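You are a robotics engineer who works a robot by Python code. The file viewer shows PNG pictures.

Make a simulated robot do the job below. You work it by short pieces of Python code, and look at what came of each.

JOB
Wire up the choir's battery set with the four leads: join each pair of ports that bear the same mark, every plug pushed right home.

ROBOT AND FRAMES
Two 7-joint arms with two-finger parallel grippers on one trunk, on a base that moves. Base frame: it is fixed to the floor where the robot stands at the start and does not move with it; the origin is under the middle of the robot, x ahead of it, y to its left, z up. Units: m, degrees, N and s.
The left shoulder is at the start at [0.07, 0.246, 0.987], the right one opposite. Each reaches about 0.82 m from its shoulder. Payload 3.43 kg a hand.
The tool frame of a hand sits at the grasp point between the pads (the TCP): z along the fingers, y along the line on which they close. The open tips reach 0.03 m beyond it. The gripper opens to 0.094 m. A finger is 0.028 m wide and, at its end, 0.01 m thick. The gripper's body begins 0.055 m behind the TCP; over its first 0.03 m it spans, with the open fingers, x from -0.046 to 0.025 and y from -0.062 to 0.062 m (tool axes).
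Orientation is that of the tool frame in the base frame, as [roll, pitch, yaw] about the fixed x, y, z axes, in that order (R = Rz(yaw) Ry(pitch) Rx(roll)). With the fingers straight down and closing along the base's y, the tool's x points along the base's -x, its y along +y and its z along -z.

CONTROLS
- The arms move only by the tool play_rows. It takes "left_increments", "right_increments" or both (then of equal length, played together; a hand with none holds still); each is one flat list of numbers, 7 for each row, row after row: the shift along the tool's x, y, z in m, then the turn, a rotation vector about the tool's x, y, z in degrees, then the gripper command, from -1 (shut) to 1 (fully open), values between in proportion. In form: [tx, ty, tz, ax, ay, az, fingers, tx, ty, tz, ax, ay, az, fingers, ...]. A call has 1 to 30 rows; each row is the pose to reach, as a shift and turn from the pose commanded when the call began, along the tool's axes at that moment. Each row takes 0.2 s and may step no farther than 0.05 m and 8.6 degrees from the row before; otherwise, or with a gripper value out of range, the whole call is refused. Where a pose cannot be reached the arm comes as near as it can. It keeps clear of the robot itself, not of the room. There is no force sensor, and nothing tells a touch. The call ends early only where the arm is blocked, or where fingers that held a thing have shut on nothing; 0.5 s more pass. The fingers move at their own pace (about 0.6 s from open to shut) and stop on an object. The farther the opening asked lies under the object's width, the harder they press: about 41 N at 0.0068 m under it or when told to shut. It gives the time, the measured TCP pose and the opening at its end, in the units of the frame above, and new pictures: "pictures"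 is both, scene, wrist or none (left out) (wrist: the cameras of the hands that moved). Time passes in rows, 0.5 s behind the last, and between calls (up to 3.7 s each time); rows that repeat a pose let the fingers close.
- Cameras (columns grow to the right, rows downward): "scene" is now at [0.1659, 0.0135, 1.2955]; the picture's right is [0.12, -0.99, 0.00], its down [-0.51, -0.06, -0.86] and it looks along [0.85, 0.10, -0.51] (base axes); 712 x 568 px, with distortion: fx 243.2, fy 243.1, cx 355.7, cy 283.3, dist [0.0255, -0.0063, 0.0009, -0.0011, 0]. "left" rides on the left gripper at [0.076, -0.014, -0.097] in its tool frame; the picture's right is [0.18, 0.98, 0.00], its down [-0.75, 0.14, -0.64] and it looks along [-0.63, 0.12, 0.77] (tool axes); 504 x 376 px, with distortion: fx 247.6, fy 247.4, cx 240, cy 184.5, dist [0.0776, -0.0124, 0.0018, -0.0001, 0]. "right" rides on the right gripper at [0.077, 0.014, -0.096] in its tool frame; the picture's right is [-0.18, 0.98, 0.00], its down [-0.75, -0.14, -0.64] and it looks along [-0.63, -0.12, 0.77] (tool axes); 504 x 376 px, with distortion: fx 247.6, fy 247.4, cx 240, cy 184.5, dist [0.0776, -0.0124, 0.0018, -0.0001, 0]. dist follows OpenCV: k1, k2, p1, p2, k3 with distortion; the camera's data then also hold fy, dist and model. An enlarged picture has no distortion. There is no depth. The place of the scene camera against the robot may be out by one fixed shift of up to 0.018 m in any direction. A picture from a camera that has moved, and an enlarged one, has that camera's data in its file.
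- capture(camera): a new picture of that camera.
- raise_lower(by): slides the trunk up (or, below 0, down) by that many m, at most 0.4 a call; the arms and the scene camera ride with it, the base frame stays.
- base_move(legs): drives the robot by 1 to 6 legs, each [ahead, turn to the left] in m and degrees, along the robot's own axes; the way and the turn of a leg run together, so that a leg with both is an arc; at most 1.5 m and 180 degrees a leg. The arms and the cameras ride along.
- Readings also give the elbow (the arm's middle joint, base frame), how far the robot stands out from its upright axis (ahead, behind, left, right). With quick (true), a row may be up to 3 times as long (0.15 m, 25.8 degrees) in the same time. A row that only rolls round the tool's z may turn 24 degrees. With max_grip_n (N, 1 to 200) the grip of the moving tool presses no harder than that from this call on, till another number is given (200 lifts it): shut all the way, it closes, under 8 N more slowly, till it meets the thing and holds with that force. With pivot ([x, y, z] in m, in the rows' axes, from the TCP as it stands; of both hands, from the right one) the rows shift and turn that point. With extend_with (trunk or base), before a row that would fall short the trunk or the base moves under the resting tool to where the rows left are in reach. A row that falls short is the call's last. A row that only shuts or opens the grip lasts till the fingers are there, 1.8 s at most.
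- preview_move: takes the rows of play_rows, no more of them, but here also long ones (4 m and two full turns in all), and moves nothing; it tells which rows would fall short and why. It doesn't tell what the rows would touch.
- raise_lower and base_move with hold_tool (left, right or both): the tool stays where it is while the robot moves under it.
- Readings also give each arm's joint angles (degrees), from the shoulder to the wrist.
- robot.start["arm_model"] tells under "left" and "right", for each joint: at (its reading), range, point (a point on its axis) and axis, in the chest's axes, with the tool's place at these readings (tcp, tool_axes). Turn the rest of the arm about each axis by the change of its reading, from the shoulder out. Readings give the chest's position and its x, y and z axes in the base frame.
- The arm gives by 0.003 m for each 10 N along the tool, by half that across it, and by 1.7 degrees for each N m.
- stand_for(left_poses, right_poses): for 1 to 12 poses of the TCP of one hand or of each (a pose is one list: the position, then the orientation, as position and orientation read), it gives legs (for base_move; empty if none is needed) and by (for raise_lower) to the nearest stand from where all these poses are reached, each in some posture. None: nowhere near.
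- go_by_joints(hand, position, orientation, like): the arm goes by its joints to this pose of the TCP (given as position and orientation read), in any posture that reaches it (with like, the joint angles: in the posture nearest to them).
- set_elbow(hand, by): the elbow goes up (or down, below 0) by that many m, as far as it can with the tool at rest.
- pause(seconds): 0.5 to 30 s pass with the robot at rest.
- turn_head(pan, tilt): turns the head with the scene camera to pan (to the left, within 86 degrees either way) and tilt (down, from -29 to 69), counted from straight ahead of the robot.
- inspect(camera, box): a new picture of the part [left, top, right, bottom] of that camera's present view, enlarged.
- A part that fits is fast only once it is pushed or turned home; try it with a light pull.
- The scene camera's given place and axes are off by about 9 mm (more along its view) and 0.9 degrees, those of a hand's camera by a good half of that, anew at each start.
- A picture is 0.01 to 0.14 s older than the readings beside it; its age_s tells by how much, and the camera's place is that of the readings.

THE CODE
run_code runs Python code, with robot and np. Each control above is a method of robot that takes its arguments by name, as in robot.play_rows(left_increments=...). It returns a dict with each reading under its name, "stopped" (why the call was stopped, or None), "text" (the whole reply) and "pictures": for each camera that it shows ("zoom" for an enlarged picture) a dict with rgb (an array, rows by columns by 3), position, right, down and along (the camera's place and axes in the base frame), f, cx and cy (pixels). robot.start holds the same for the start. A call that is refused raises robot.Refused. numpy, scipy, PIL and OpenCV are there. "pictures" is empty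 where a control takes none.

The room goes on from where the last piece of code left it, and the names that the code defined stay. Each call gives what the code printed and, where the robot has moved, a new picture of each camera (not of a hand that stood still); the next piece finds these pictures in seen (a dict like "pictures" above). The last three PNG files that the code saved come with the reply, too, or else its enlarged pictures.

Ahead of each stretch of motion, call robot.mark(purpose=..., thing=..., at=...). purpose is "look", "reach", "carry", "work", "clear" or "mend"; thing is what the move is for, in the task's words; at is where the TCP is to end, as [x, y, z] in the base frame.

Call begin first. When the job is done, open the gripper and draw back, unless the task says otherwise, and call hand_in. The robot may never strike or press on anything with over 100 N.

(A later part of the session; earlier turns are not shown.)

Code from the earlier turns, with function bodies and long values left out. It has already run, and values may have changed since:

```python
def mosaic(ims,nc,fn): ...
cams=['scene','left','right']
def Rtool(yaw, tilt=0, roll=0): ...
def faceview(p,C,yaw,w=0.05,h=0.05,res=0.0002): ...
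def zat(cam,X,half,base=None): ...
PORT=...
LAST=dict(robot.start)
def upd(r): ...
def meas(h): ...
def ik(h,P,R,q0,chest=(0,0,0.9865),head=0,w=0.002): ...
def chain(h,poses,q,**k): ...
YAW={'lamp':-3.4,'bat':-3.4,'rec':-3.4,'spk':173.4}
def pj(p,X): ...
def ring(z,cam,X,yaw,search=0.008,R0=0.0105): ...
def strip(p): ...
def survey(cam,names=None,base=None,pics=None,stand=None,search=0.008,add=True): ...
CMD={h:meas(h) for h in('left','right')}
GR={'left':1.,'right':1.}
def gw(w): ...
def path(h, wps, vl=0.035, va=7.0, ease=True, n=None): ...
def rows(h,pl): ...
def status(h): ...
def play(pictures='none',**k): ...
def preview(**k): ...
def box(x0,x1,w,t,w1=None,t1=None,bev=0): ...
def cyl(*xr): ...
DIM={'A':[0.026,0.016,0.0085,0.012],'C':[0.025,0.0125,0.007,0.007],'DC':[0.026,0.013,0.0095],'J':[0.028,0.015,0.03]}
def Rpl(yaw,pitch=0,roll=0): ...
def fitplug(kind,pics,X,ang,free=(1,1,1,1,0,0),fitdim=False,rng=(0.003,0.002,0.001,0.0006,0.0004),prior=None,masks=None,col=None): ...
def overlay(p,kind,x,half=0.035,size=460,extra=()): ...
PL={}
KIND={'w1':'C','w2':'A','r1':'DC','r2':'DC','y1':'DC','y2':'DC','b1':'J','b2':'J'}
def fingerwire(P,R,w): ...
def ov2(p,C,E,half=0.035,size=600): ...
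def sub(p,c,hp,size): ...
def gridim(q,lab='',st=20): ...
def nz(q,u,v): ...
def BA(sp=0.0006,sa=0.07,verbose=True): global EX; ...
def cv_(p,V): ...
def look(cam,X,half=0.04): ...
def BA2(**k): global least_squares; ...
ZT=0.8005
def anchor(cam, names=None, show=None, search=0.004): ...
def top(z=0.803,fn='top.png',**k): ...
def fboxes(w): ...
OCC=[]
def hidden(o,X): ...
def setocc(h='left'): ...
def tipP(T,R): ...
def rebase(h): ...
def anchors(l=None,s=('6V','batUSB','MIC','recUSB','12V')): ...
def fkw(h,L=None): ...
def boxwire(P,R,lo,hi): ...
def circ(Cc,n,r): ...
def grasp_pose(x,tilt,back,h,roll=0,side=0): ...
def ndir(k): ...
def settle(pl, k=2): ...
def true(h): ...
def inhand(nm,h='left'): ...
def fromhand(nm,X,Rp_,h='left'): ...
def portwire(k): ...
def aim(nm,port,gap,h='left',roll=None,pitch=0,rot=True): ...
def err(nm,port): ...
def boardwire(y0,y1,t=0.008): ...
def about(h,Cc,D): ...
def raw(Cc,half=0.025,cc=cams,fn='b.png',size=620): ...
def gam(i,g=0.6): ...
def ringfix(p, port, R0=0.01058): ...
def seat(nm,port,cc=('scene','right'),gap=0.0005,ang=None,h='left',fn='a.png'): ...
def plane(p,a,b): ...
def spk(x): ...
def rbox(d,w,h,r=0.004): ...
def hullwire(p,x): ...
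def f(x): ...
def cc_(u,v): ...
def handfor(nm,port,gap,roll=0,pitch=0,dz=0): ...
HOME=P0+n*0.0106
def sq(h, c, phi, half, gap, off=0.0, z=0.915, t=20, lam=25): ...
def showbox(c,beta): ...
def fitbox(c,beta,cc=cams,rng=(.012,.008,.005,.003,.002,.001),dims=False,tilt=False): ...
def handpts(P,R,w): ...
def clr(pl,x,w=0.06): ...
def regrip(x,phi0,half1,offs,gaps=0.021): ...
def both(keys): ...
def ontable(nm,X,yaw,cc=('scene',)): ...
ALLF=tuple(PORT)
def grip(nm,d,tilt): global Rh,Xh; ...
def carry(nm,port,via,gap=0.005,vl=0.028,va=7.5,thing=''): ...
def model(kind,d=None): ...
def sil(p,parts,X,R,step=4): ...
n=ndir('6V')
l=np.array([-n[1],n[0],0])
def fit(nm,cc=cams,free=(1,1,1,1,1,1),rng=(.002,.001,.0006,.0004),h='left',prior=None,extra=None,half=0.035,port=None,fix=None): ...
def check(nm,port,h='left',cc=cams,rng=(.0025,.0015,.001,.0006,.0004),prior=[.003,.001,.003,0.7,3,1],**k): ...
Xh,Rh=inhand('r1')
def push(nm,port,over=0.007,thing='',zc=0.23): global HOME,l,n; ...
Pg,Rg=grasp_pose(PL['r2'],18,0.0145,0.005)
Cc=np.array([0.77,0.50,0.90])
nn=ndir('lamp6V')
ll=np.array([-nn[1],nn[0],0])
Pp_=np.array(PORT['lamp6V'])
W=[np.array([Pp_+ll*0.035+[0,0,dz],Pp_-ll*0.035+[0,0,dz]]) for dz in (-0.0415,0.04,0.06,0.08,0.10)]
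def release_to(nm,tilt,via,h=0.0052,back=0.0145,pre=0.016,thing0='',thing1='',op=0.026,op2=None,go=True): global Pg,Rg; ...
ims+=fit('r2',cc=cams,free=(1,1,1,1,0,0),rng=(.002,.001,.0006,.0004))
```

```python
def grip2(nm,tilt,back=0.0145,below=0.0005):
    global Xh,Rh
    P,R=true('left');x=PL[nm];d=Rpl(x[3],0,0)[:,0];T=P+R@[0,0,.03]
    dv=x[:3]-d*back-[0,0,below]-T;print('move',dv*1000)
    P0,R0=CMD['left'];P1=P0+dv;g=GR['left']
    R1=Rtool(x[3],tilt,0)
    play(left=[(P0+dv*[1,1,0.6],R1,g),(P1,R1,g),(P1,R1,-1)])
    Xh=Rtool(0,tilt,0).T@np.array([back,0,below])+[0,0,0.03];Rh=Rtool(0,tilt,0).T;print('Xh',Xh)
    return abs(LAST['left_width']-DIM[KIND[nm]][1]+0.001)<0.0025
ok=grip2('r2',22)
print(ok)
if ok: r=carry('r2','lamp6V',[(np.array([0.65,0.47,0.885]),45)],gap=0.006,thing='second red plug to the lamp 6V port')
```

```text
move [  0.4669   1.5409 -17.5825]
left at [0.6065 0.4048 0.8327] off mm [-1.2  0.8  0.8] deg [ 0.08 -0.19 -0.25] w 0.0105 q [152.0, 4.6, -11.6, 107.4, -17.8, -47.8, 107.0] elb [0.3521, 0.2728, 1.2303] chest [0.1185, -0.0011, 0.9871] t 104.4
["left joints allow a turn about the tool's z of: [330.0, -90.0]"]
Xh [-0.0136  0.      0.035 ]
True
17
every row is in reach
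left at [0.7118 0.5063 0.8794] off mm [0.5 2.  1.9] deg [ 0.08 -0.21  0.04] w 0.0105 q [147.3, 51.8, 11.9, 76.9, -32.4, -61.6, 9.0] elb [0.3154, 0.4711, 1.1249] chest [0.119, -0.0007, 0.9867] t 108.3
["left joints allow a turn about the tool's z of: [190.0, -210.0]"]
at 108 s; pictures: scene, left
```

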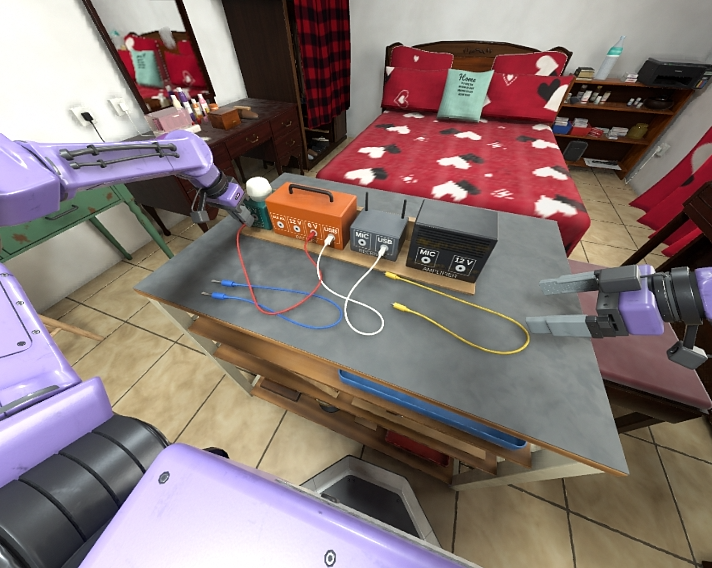

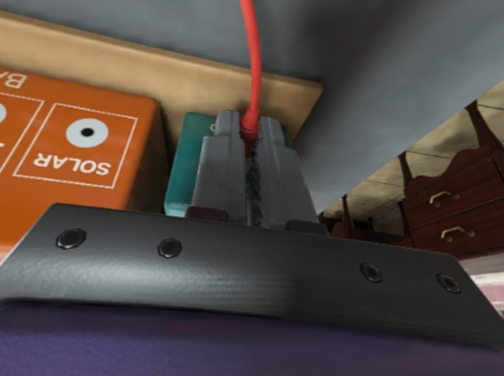

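```python
check('r2','lamp6V',rng=(.0015,.001,.0006,.0004),fix=())
```

```text
anchor left {'solar': 72} [-0.4 -1.   0.3] [-0.02  0.   -0.03] cost 1.3
anchor right {'recUSB': 43, 'MIC': 51, 'ampMIC': 72, 'amp12V': 72} [-0.5  0.8 -0.4] [ 0.03  0.02 -0.04] cost 2.7
anchor scene {'lamp6V': 56, 'solar': 72, '12V': 72, '6V': 50, 'batUSB': 45, 'recUSB': 52, 'MIC': 72, 'ampMIC': 72, 'amp12V': 72} [ 0.3  0.1 -0.1] [-0.01 -0.01  0.01] cost 1.6
true [0.7116 0.5042 0.8775] tip [0.723  0.5036 0.8498] off [ 0.3 -0.   0. ]
r2 vs lamp6V: tip along -5.5 left 0.04 up 0.22 | shoulder along -14.33 left 0.04 up 0.18 | yaw 0.0 pitch -0.3 roll 0.0
DC X [0.7378 0.5027 0.8518] ang [-3.7 -4.   0. ] dim [26.  12.   8.8] sd [0.18 0.23 0.15 0.41 0.36 0.  ] n [4, 16, 15] rms 0.63
r2 vs lamp6V: tip along -5.2 left -0.02 up 2.25 | shoulder along -13.95 left 0.01 up 1.63 | yaw -0.3 pitch -4.0 roll 0.0
in hand [-14.5  -0.   33.8] axis [-0.9496 -0.005   0.3133] tip centre behind shoulder 15.0 tip h 49.3
at 108 s; pictures: a.png
```

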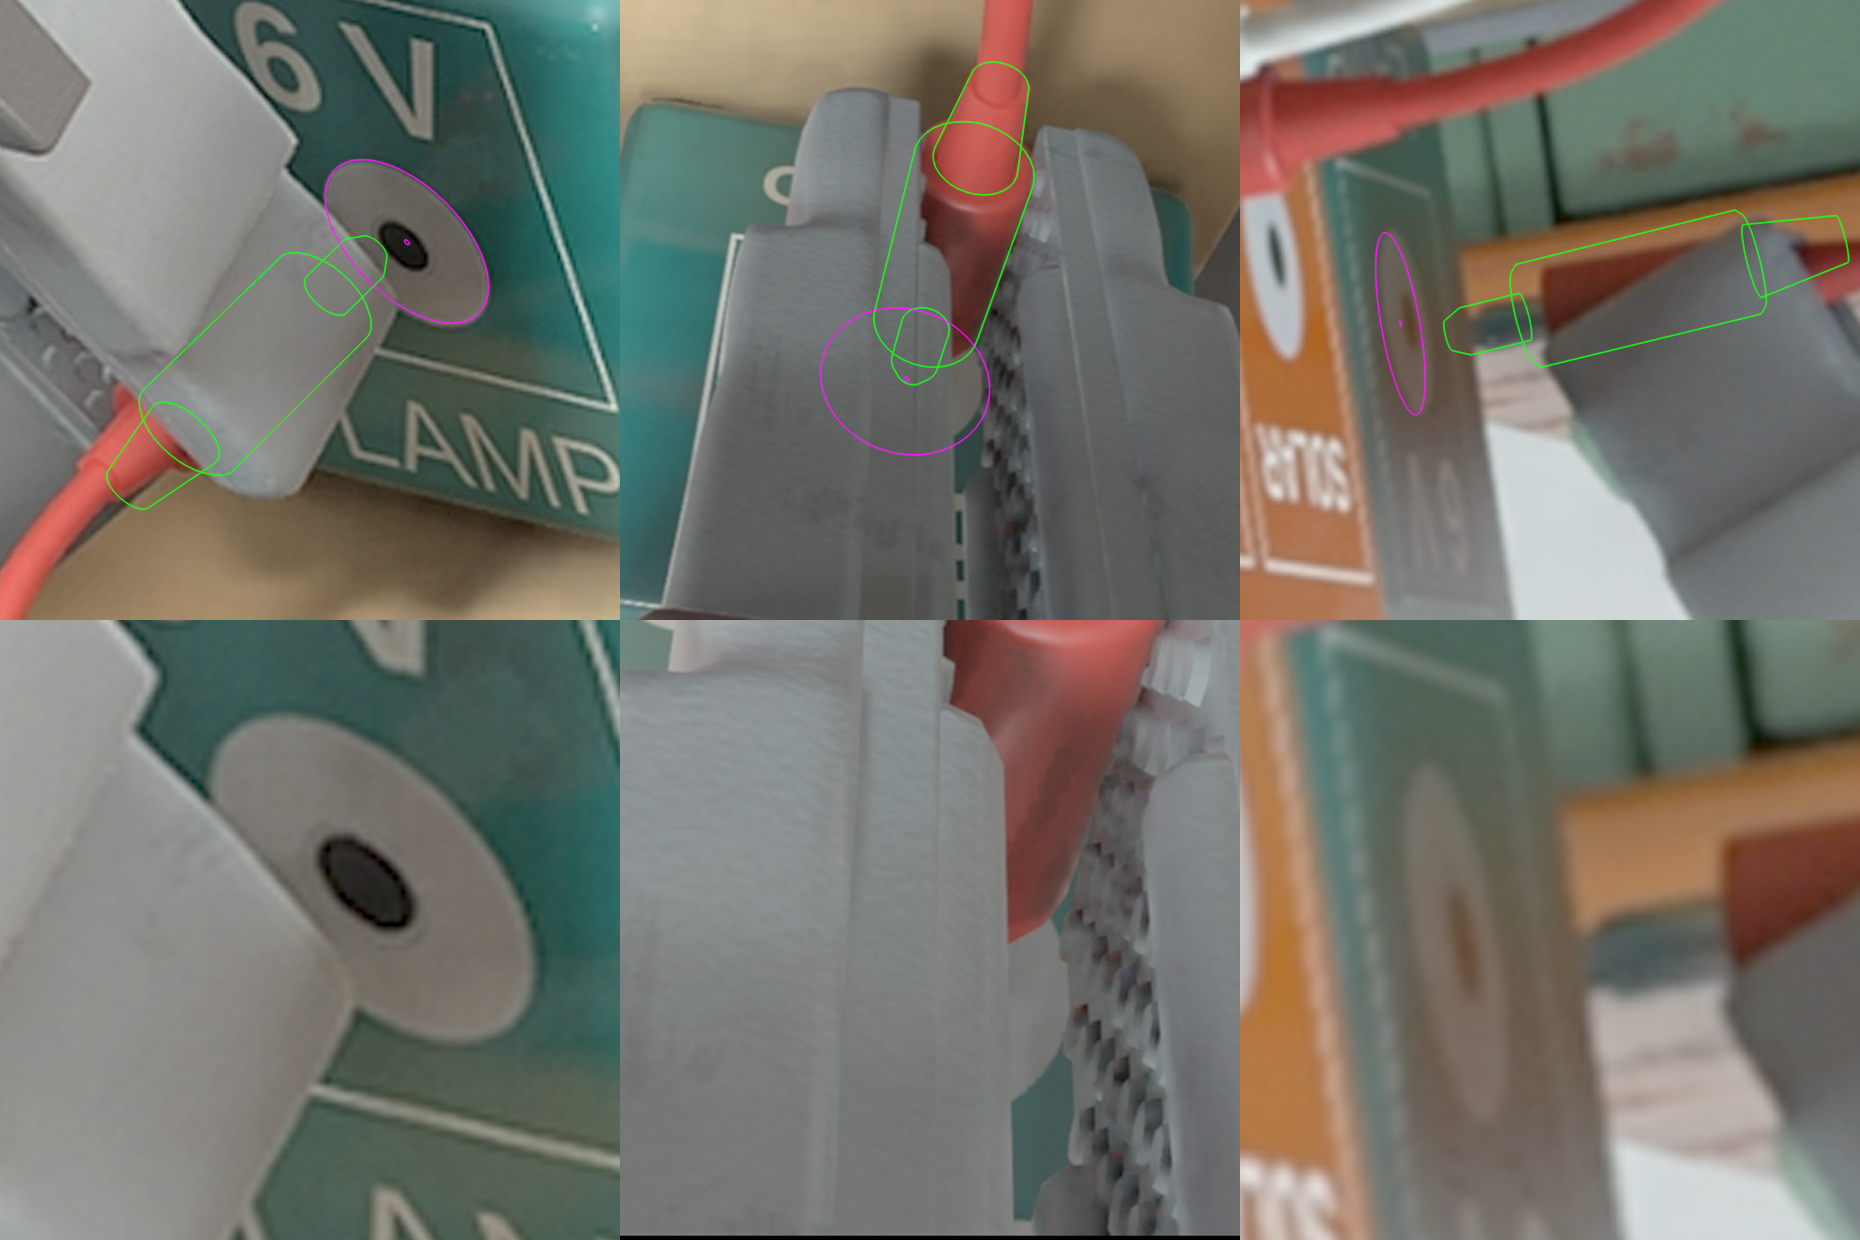

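```python
Xh=Rtool(0,22,0).T@np.array([0.0115,0,0.0015])+[0,0,0.03]
check('r2','lamp6V',rng=(.0015,.001,.0006,.0004),fix=(),prior=[.003,.0005,.003,0.3,0.7,1])
```

```text
anchor left {'solar': 72} [-0.4 -1.   0.3] [-0.02  0.   -0.03] cost 1.3
anchor right {'recUSB': 43, 'MIC': 48, 'ampMIC': 72, 'amp12V': 72} [-0.5  0.8 -0.4] [ 0.04  0.02 -0.04] cost 2.8
anchor scene {'lamp6V': 56, 'solar': 72, '12V': 72, '6V': 50, 'batUSB': 45, 'recUSB': 52, 'MIC': 72, 'ampMIC': 72, 'amp12V': 72} [ 0.3  0.1 -0.1] [-0.01 -0.01  0.01] cost 1.6
true [0.7116 0.5042 0.8775] tip [0.723  0.5036 0.8498] off [ 0.3 -0.   0. ]
r2 vs lamp6V: tip along -8.5 left 0.04 up 1.21 | shoulder along -17.34 left 0.04 up 1.16 | yaw 0.0 pitch -0.3 roll 0.0
DC X [0.7352 0.5025 0.8525] ang [-3.2  0.2  0. ] dim [26.  12.   8.8] sd [0.13 0.14 0.1  0.24 0.21 0.  ] n [11, 18, 30] rms 0.58
r2 vs lamp6V: tip along -7.7 left -0.28 up 2.36 | shoulder along -16.53 left -0.31 up 2.38 | yaw 0.2 pitch 0.2 roll 0.0
in hand [-12.4  -0.3  32.1] axis [-0.9241  0.0025  0.3822] tip centre behind shoulder 12.3 tip h 49.3
at 108 s; pictures: a.png
```

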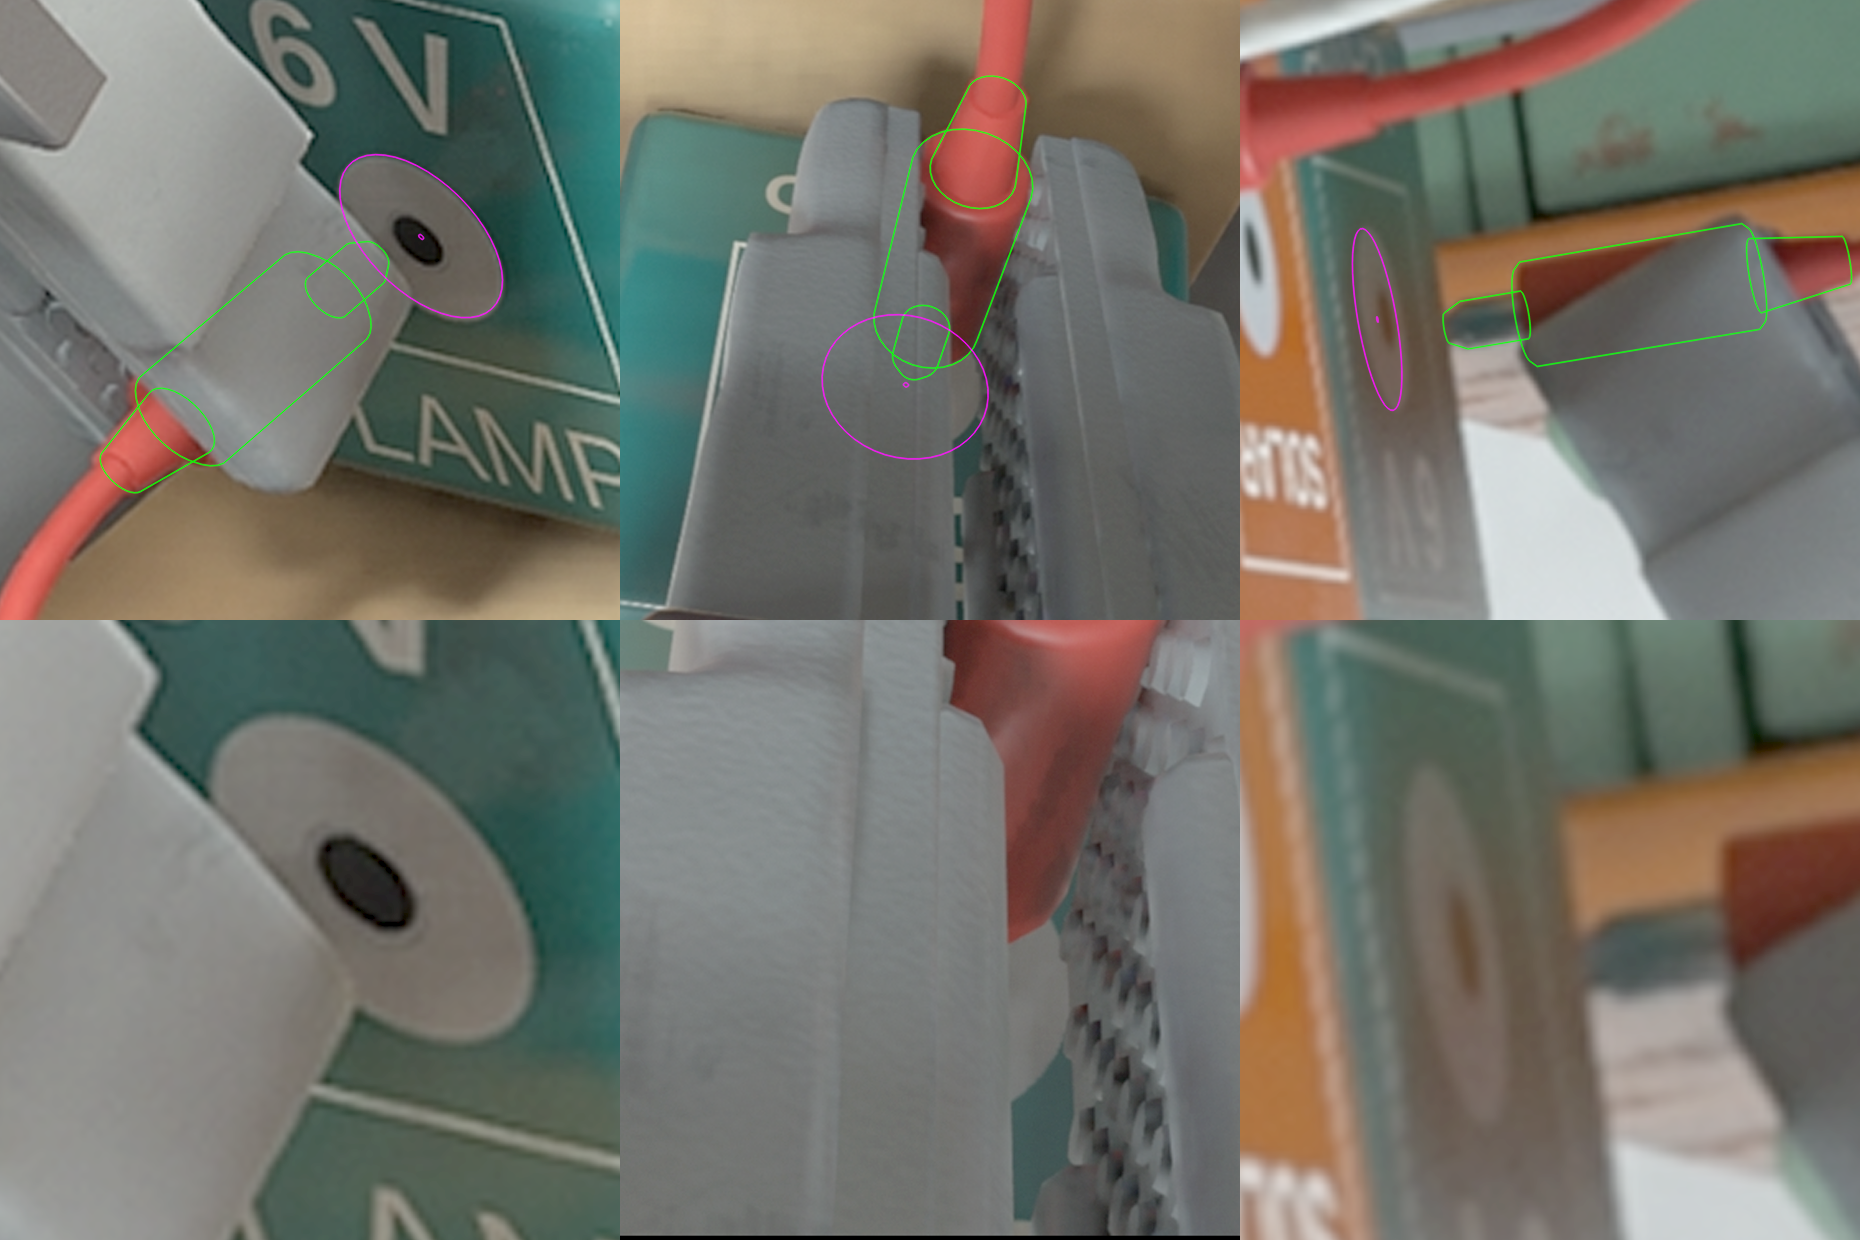

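```python
PL['r2'][3]=YAW['lamp'];PL['r2'][4]=0;PL['r2'][1]+=0.00015
Xh,Rh=inhand('r2')
r=push('r2','lamp6V',over=0.007,thing='second red plug into the lamp 6V port')
```

```text
in hand [-12.4  -0.2  32.1] axis [-0.9252 -0.0006  0.3795] tip centre behind shoulder 12.3 tip h 49.3
left at [0.7318 0.5044 0.8768] off mm [-3.   1.4  3.3] deg [0.19 0.09 0.17] w 0.0105 q [140.5, 48.9, 15.7, 70.5, -28.7, -62.5, 7.1] elb [0.3381, 0.4599, 1.1192] chest [0.1168, -0.0012, 0.9866] t 110.6
["left joints allow a turn about the tool's z of: [190.0, -200.0]"]
at 111 s; pictures: scene, left
```

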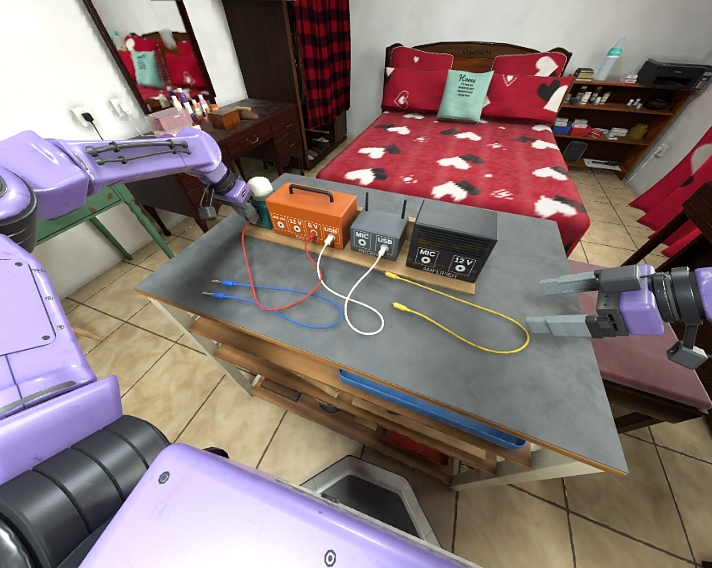

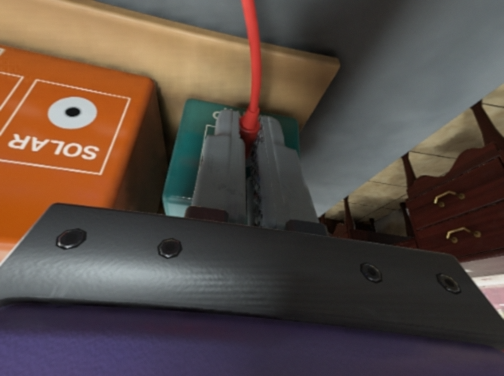

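```python
check('r2','lamp6V',rng=(.0015,.001,.0006,.0004),fix=(),prior=[.003,.0005,.003,0.3,0.7,1])
```

```text
anchor left {'solar': 72} [-0.5 -0.6 -0.1] [-0.01  0.01 -0.02] cost 0.7
anchor right {'recUSB': 38, 'MIC': 48, 'ampMIC': 72, 'amp12V': 72} [-1.5  1.2 -0.1] [0.06 0.02 0.05] cost 5.1
anchor scene {'solar': 72, '12V': 72, '6V': 50, 'batUSB': 45, 'recUSB': 52, 'MIC': 72, 'ampMIC': 72, 'amp12V': 72} [ 0.3  0.1 -0.2] [-0.01 -0.01  0.02] cost 1.2
true [0.7314 0.5023 0.8753] tip [0.7426 0.5017 0.8474] off [-3.4 -0.7  1.8]
r2 vs lamp6V: tip along 12.0 left -0.93 up -0.06 | shoulder along 3.16 left -0.91 up -0.01 | yaw -0.1 pitch 0.4 roll 0.2
DC X [0.7543 0.5006 0.8505] ang [-3.4  0.9  0.2] dim [26.  12.   8.8] sd [0.14 0.15 0.25 0.26 0.48 0.  ] n [13, 13, 21] rms 0.68
r2 vs lamp6V: tip along 11.4 left -1.15 up 0.21 | shoulder along 2.65 left -1.14 up 0.34 | yaw -0.0 pitch 0.9 roll 0.2
in hand [-12.1  -0.4  31.6] axis [-0.9218  0.001   0.3877] tip centre behind shoulder 11.7 tip h 46.9
at 111 s; pictures: a.png
```

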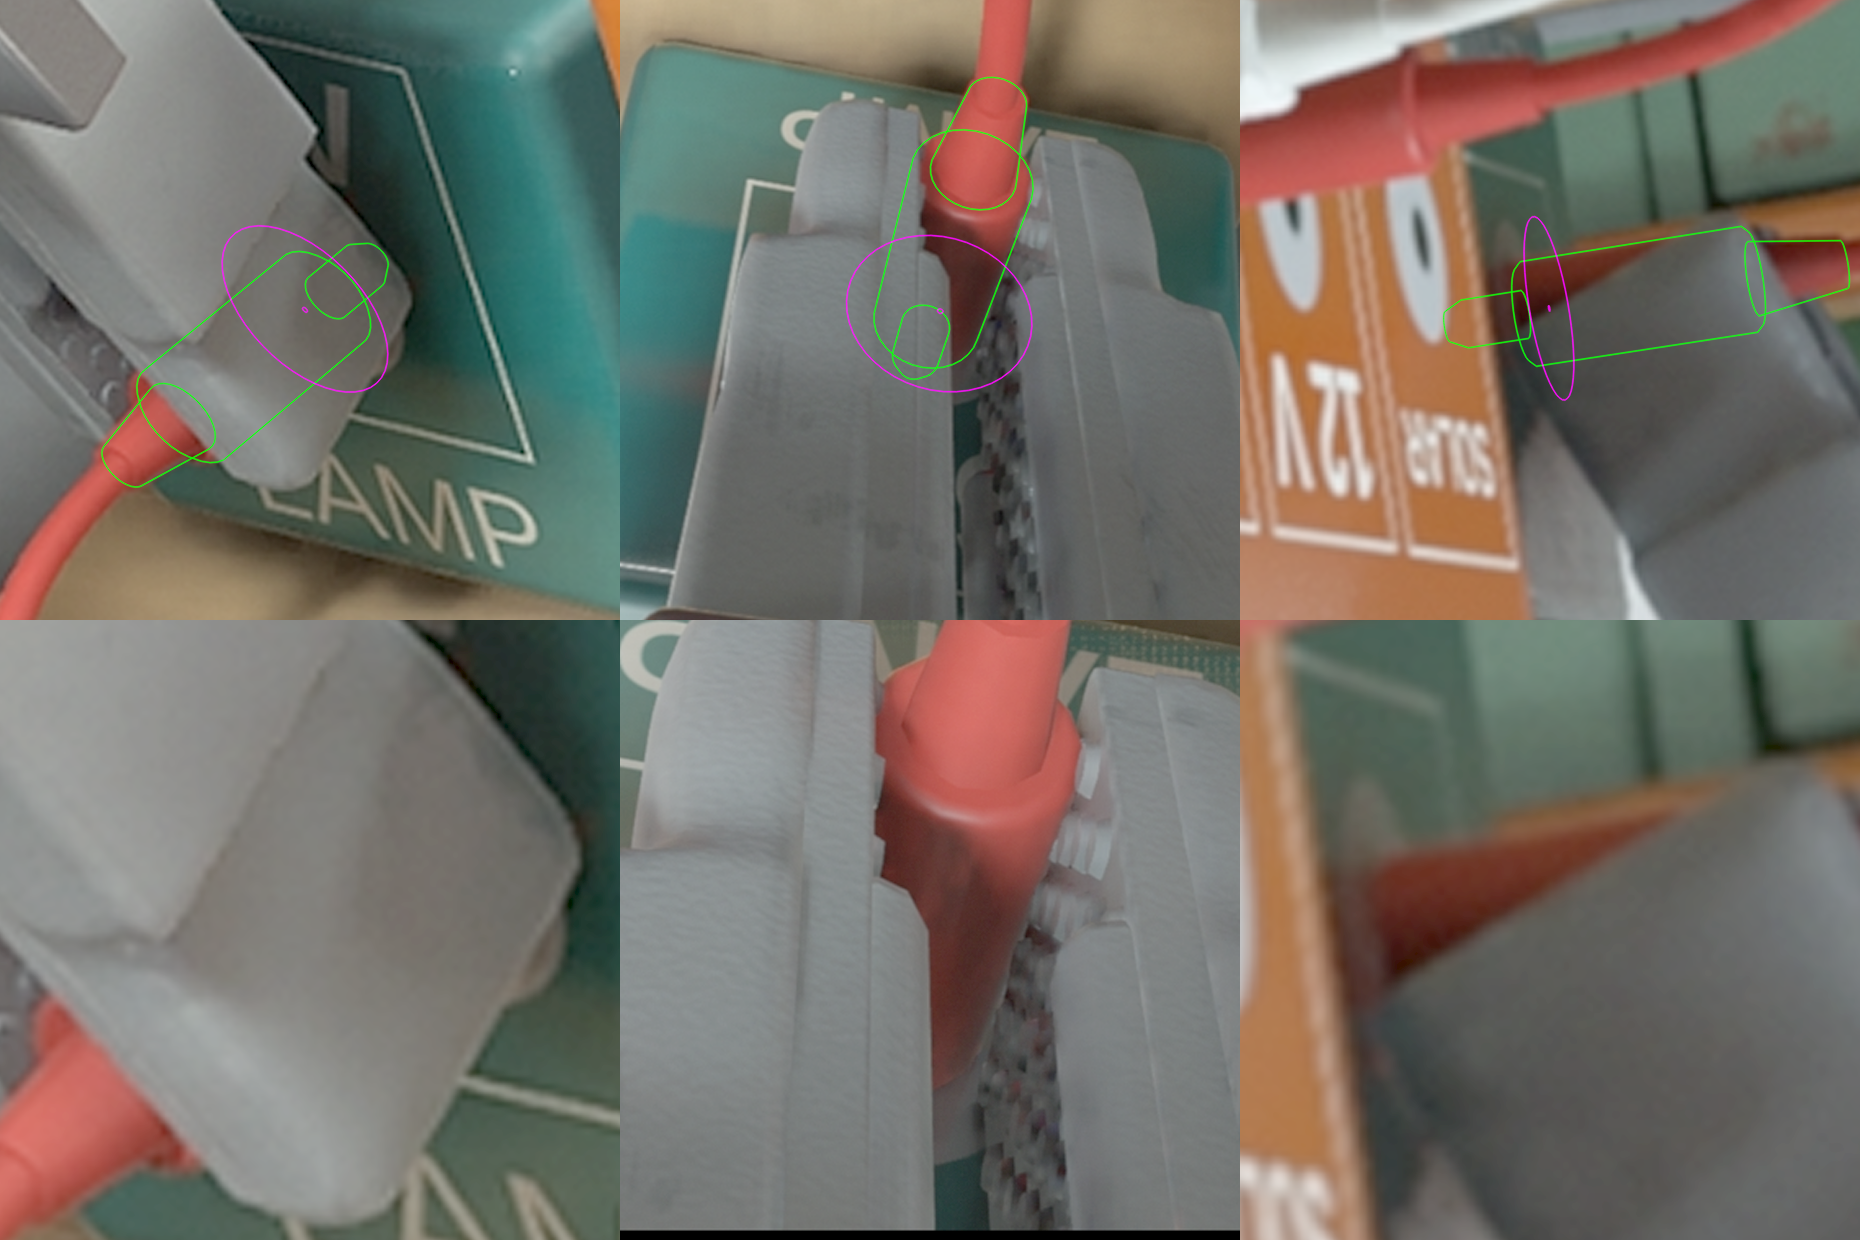

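```python
P1,R1=CMD['left']
HOME=HOME+n*0.004-l*0.0005
robot.mark(purpose='work',thing='second red plug into the lamp 6V port',at=HOME.tolist())
r=play(left=[(P1+n*d,R1,-1) for d in (0.0015,0.003,0.004)])
```

```text
left at [0.7324 0.5024 0.8768] off mm [-6.4 -0.4  3.3] deg [ 0.21  0.39 -0.23] w 0.0105 q [139.6, 48.4, 16.1, 69.5, -28.0, -63.3, 6.9] elb [0.3397, 0.4565, 1.1205] chest [0.1167, 0.0002, 0.9864] t 111.3
["left joints allow a turn about the tool's z of: [190.0, -200.0]"]
at 111 s; pictures: scene
```

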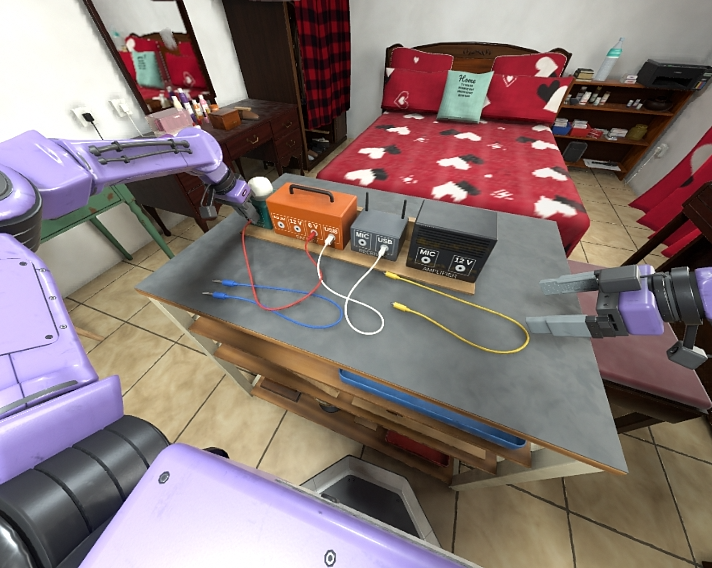

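```python
PORT0=dict((k,np.array(v)) for k,v in PORT.items())
PORT['lamp6V']=np.array(PORT['lamp6V'])+n*0.004-l*0.001
check('r2','lamp6V',rng=(.0015,.001,.0006,.0004),fix=(),prior=[.003,.0005,.003,0.3,0.7,1])
```

```text
anchor left {'solar': 72} [ 0.5 -0.4  1. ] [-0.02 -0.03 -0.  ] cost 1.7
anchor right {'recUSB': 43, 'MIC': 49, 'ampMIC': 72, 'amp12V': 72} [-0.2  0.5 -0.5] [ 0.02  0.02 -0.05] cost 1.7
anchor scene {'solar': 72, '12V': 72, '6V': 50, 'batUSB': 44, 'recUSB': 52, 'MIC': 72, 'ampMIC': 72, 'amp12V': 72} [ 0.3  0.  -0.1] [-0.01 -0.01  0.01] cost 1.2
true [0.732  0.5027 0.8756] tip [0.7429 0.5021 0.8477] off [-6.8 -0.1  2.1]
r2 vs lamp6V: tip along 8.3 left 0.44 up 0.04 | shoulder along -0.50 left 0.47 up 0.16 | yaw -0.2 pitch 0.8 roll 0.1
DC X [0.755  0.5011 0.8506] ang [-3.5  0.5  0.1] dim [26.  12.   8.8] sd [0.14 0.15 0.21 0.27 0.41 0.  ] n [16, 13, 18] rms 0.59
r2 vs lamp6V: tip along 8.1 left 0.39 up 0.34 | shoulder along -0.70 left 0.40 up 0.41 | yaw -0.1 pitch 0.5 roll 0.1
in hand [-12.3  -0.3  31.8] axis [-0.9273  0.0012  0.3743] tip centre behind shoulder 12.1 tip h 47.2
at 111 s; pictures: a.png
```

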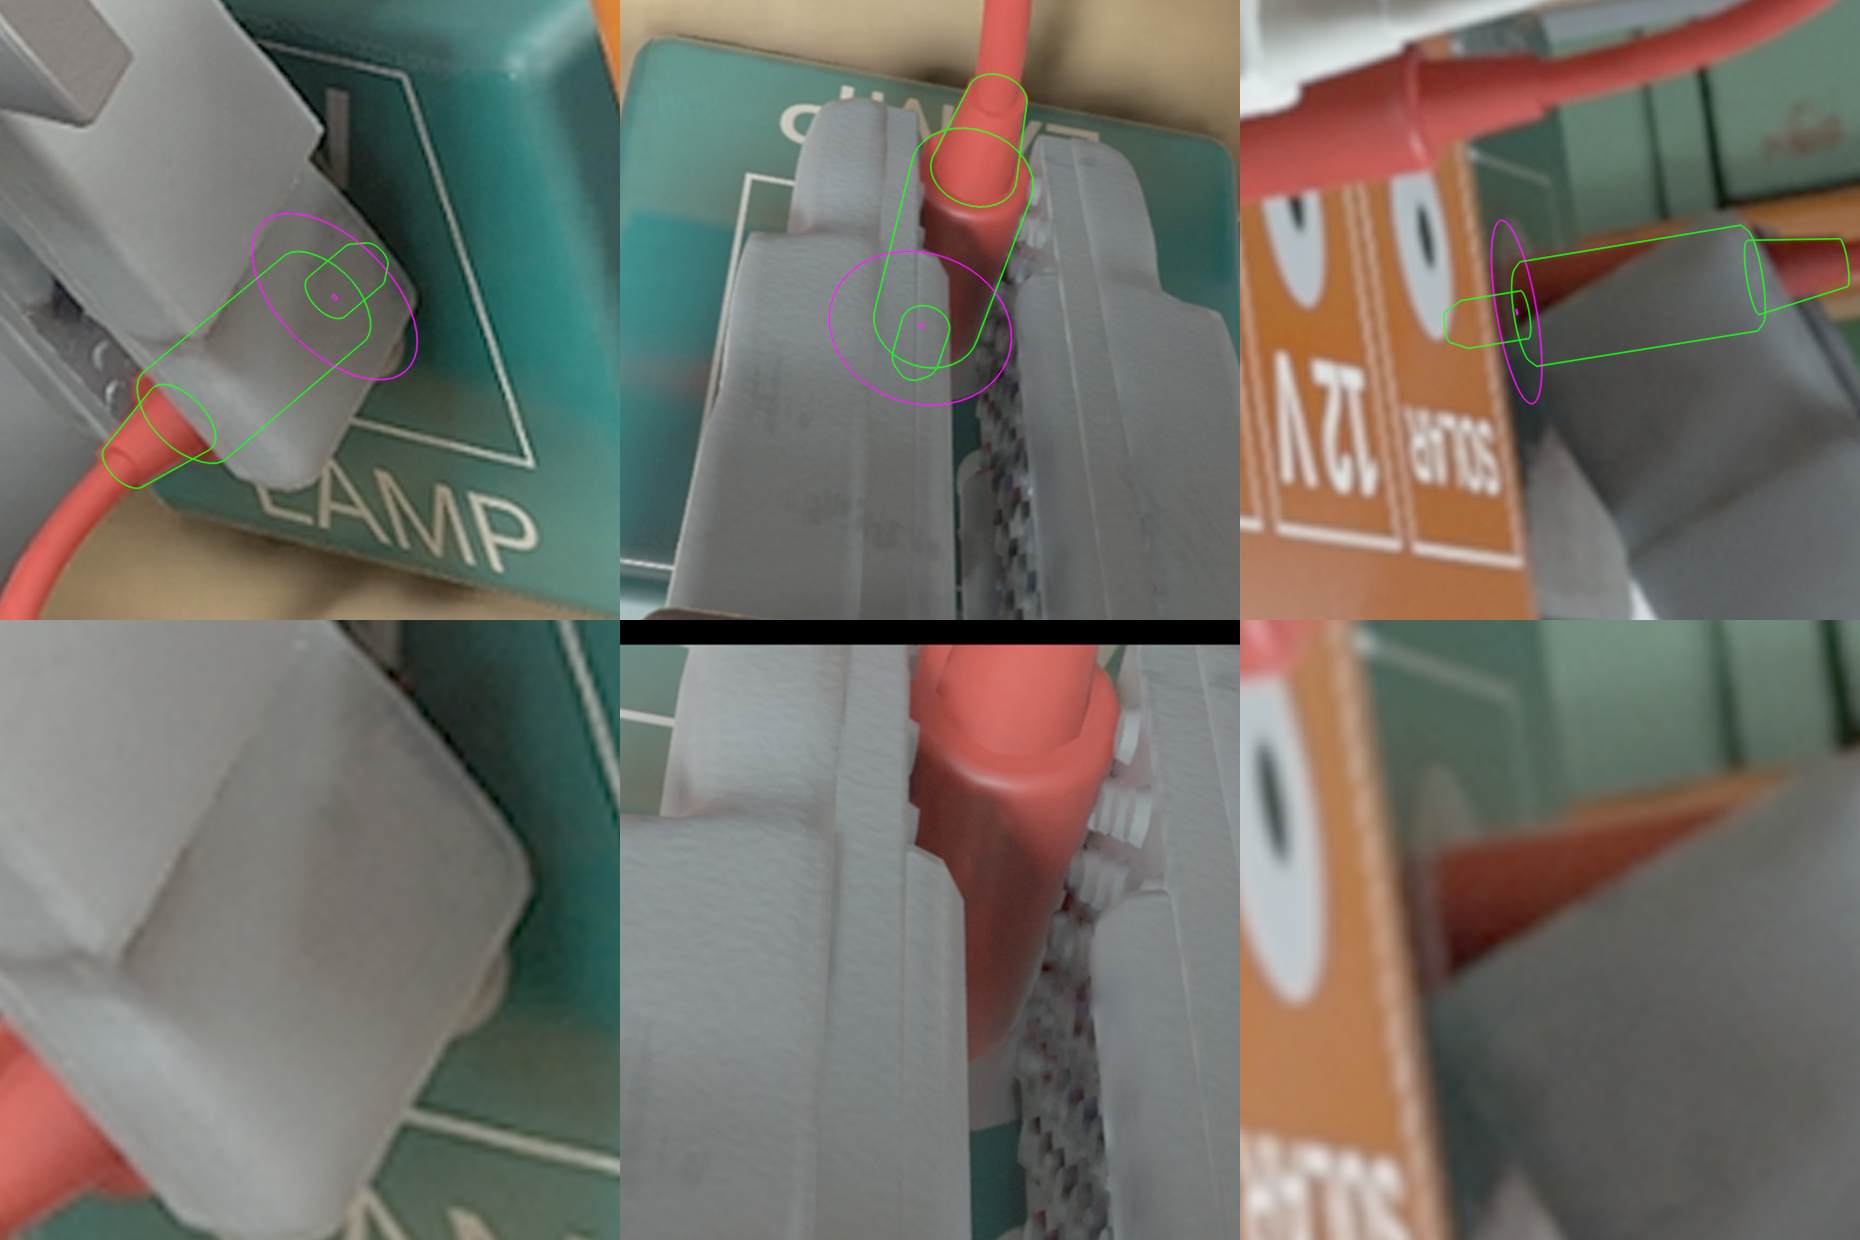

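```python
def pull(thing,d=0.0012):
    R1=CMD['left'][1]
    robot.mark(purpose='work',thing=thing+' (light pull)',at=(HOME-n*d).tolist())
    return play(left=[(HOME+n*a-[0,0,z],R1,-1) for a,z in((0.004,0.0009),(0.0005,0.0001),(-d,0))])
r=pull('red plug in the lamp 6V port')
```

```text
left at [0.7322 0.5022 0.8765] off mm [ 1.6 -0.6  1.4] deg [ 0.37 -0.02  0.05] w 0.0105 q [141.3, 49.0, 15.1, 71.2, -29.1, -62.0, 7.4] elb [0.3378, 0.459, 1.1197] chest [0.1176, -0.0003, 0.9878] t 112.1
["left joints allow a turn about the tool's z of: [190.0, -200.0]"]
at 112 s; pictures: scene
```

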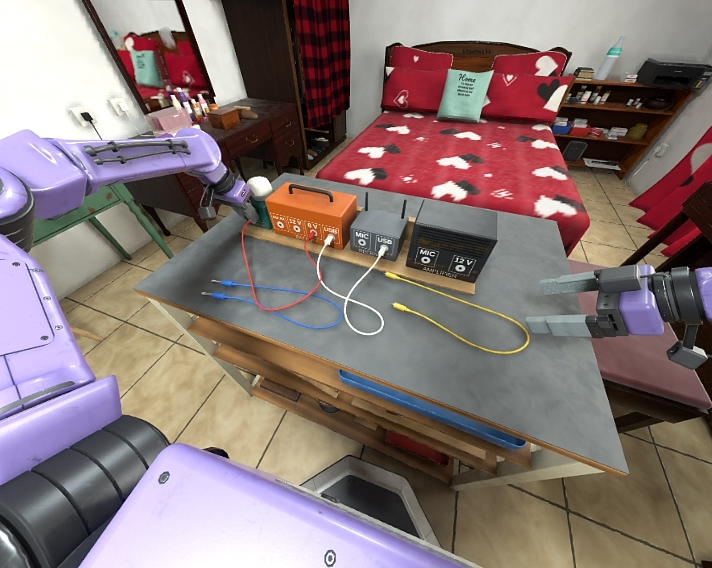

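```python
check('r2','lamp6V',rng=(.0015,.001,.0006,.0004),fix=(),prior=[.003,.0005,.003,0.3,0.7,1])
top()
```

```text
anchor left {'solar': 72} [-1.1 -0.5 -0.8] [ 0.    0.03 -0.02] cost 2.4
anchor right {'solar': 38, 'recUSB': 43, 'MIC': 47, 'ampMIC': 72, 'amp12V': 72} [-0.8  1.1 -0.2] [ 0.03  0.02 -0.03] cost 3.4
anchor scene {'solar': 72, '12V': 72, '6V': 50, 'batUSB': 46, 'recUSB': 52, 'MIC': 72, 'ampMIC': 72, 'amp12V': 72} [ 0.1  0.1 -0.1] [-0.01 -0.    0.02] cost 1.4
true [0.7311 0.503  0.876 ] tip [0.7424 0.5024 0.8482] off [0.5 0.2 0.9]
r2 vs lamp6V: tip along 7.7 left 0.83 up 0.70 | shoulder along -1.12 left 0.83 up 0.74 | yaw 0.0 pitch 0.3 roll 0.2
DC X [0.755  0.5014 0.8503] ang [-3.3  0.5  0.2] dim [26.  12.   8.8] sd [0.17 0.16 0.18 0.27 0.35 0.  ] n [15, 12, 26] rms 0.51
r2 vs lamp6V: tip along 8.1 left 0.77 up 0.03 | shoulder along -0.71 left 0.75 up 0.11 | yaw 0.1 pitch 0.5 roll 0.2
in hand [-12.6  -0.3  32.8] axis [-0.9235  0.0011  0.3835] tip centre behind shoulder 12.7 tip h 47.7
at 112 s; pictures: a.png, top.png
```

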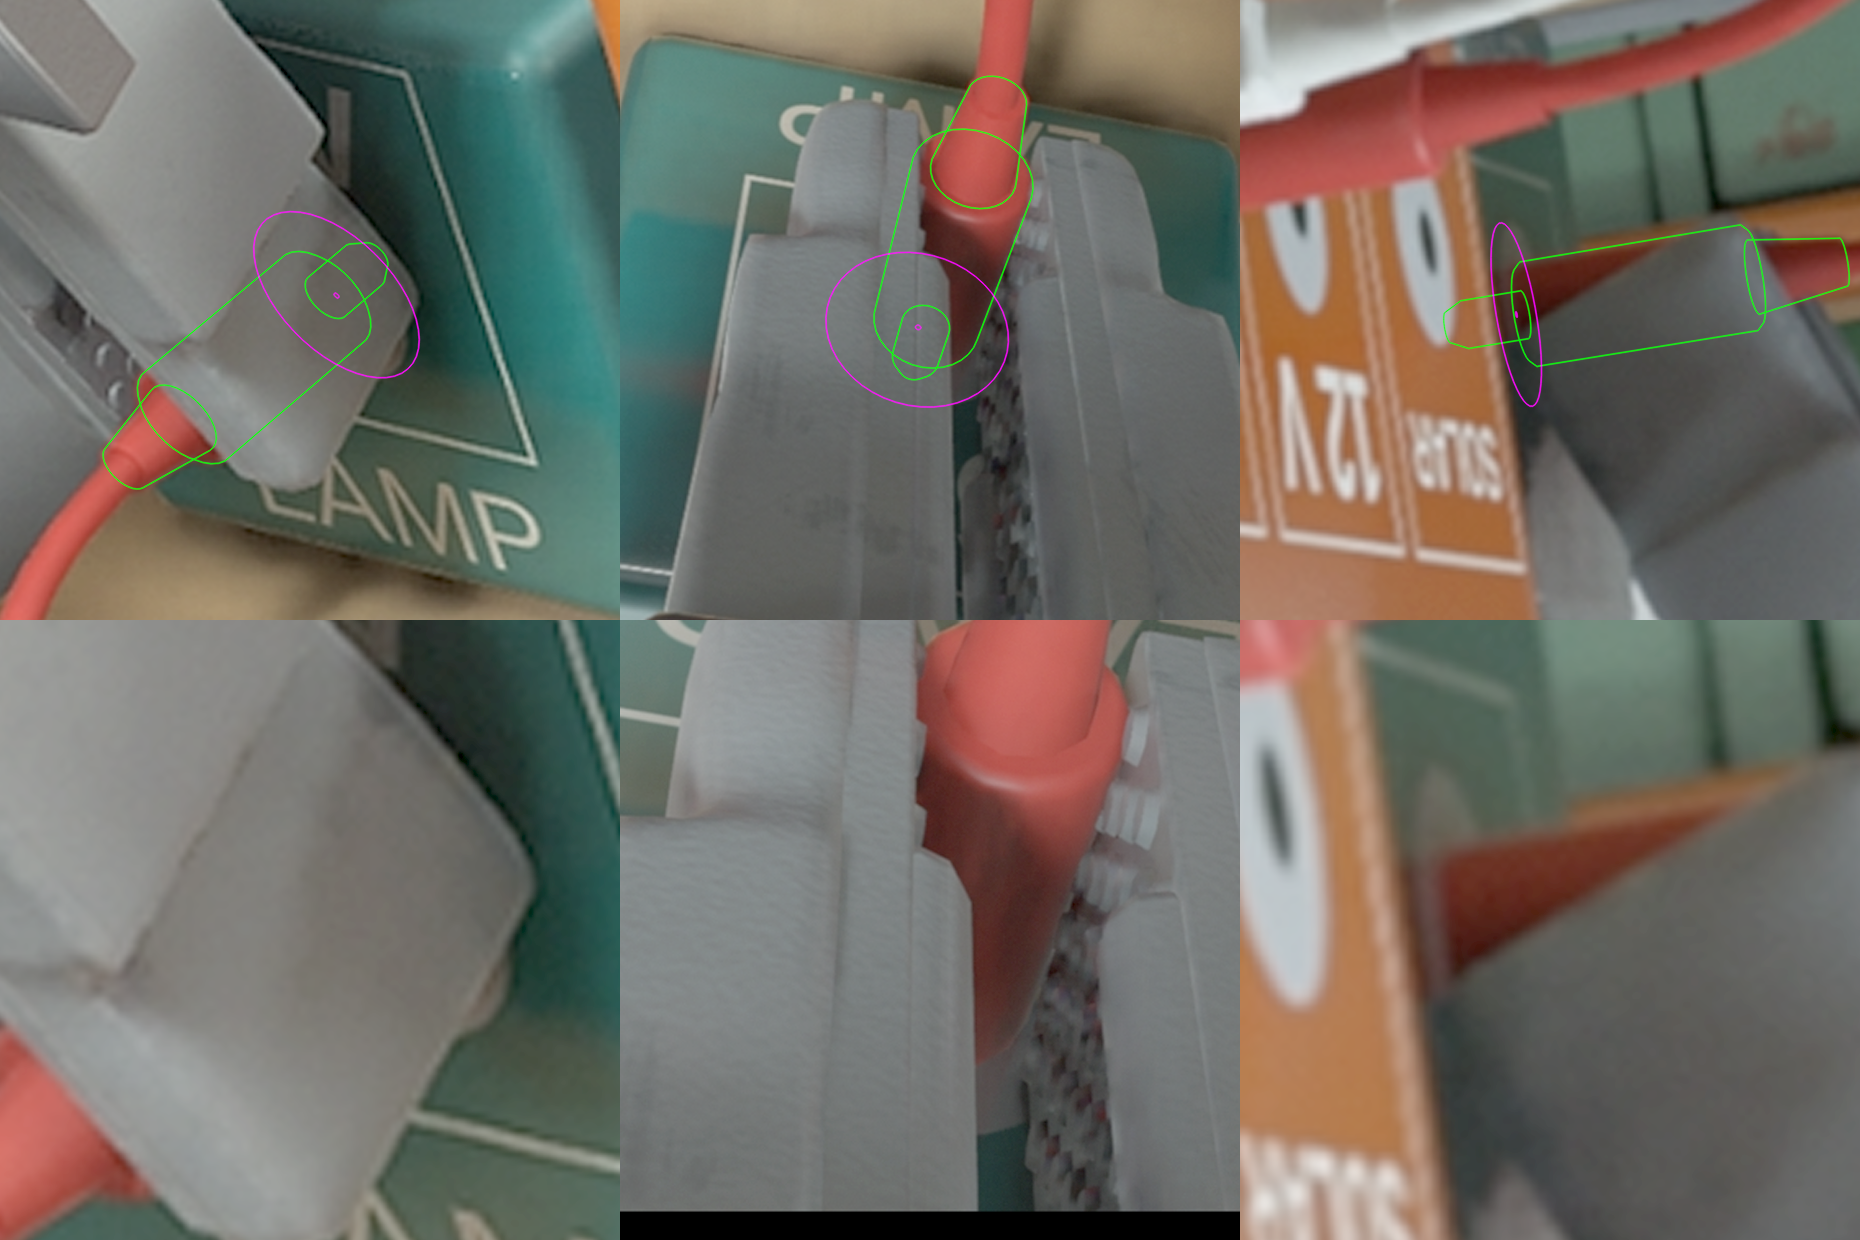

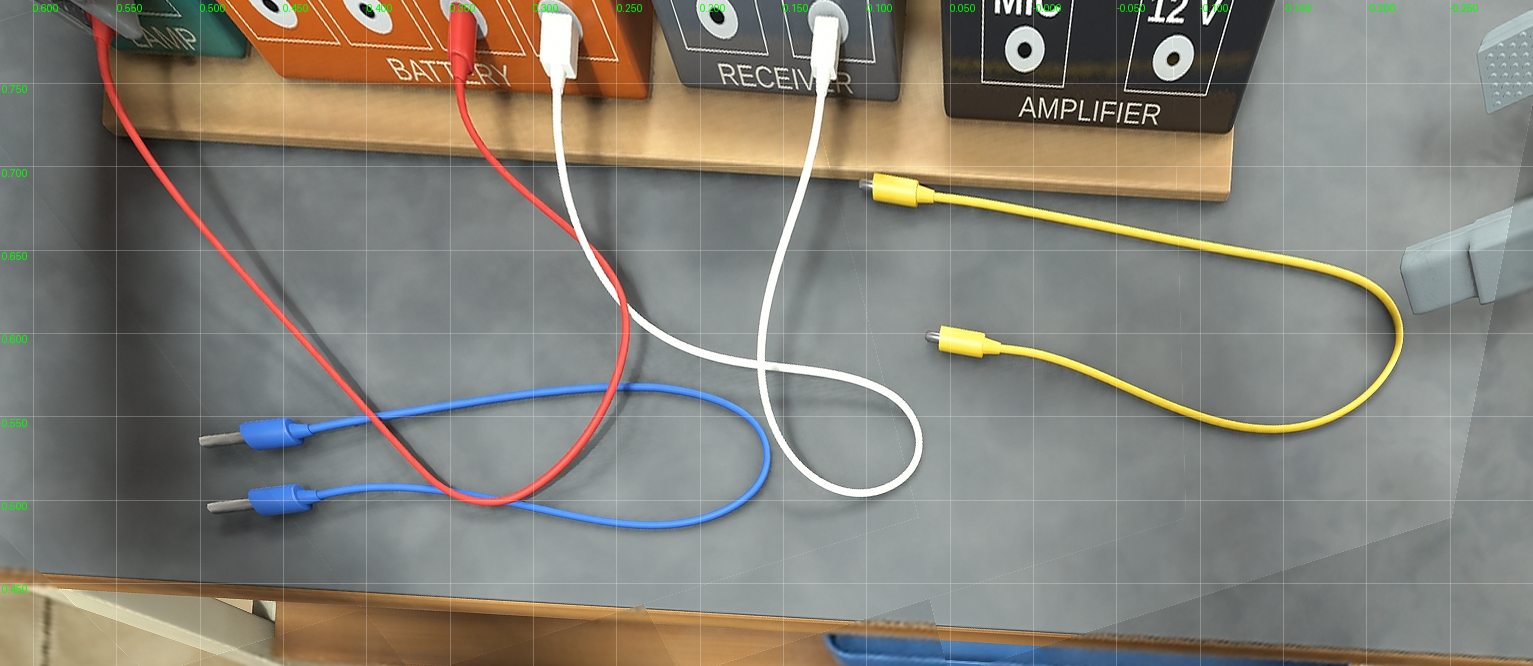

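```python
OCC[:]=[]
ims=ontable('y1',[0.683,0.095],83)+ontable('y2',[0.595,0.056],80)
Cc=PL['y1'][:3]-[0,0.013,0]
ed=lambda z:np.array([[0.7105+0.059*(y-0.39),y,z] for y in (0.03,0.13)])
ims+=[gam(ov2(look(c,Cc,0.07),Cc,[ed(ZT),ed(ZT+0.008)],0.05,620)[0],.8) for c in('scene','right')]
mosaic(ims,2,'a.png')
```

```text
DC X [0.6848 0.0951 0.8065] ang [80.7  0.   0. ] dim [26.  12.   8.8] sd [0.07 0.06 0.   0.2  0.   0.  ] n [116] rms 0.56
DC X [0.5947 0.0559 0.8065] ang [80.4  0.   0. ] dim [26.  12.   8.8] sd [0.06 0.06 0.   0.17 0.   0.  ] n [131] rms 0.59
at 112 s; pictures: a.png
```

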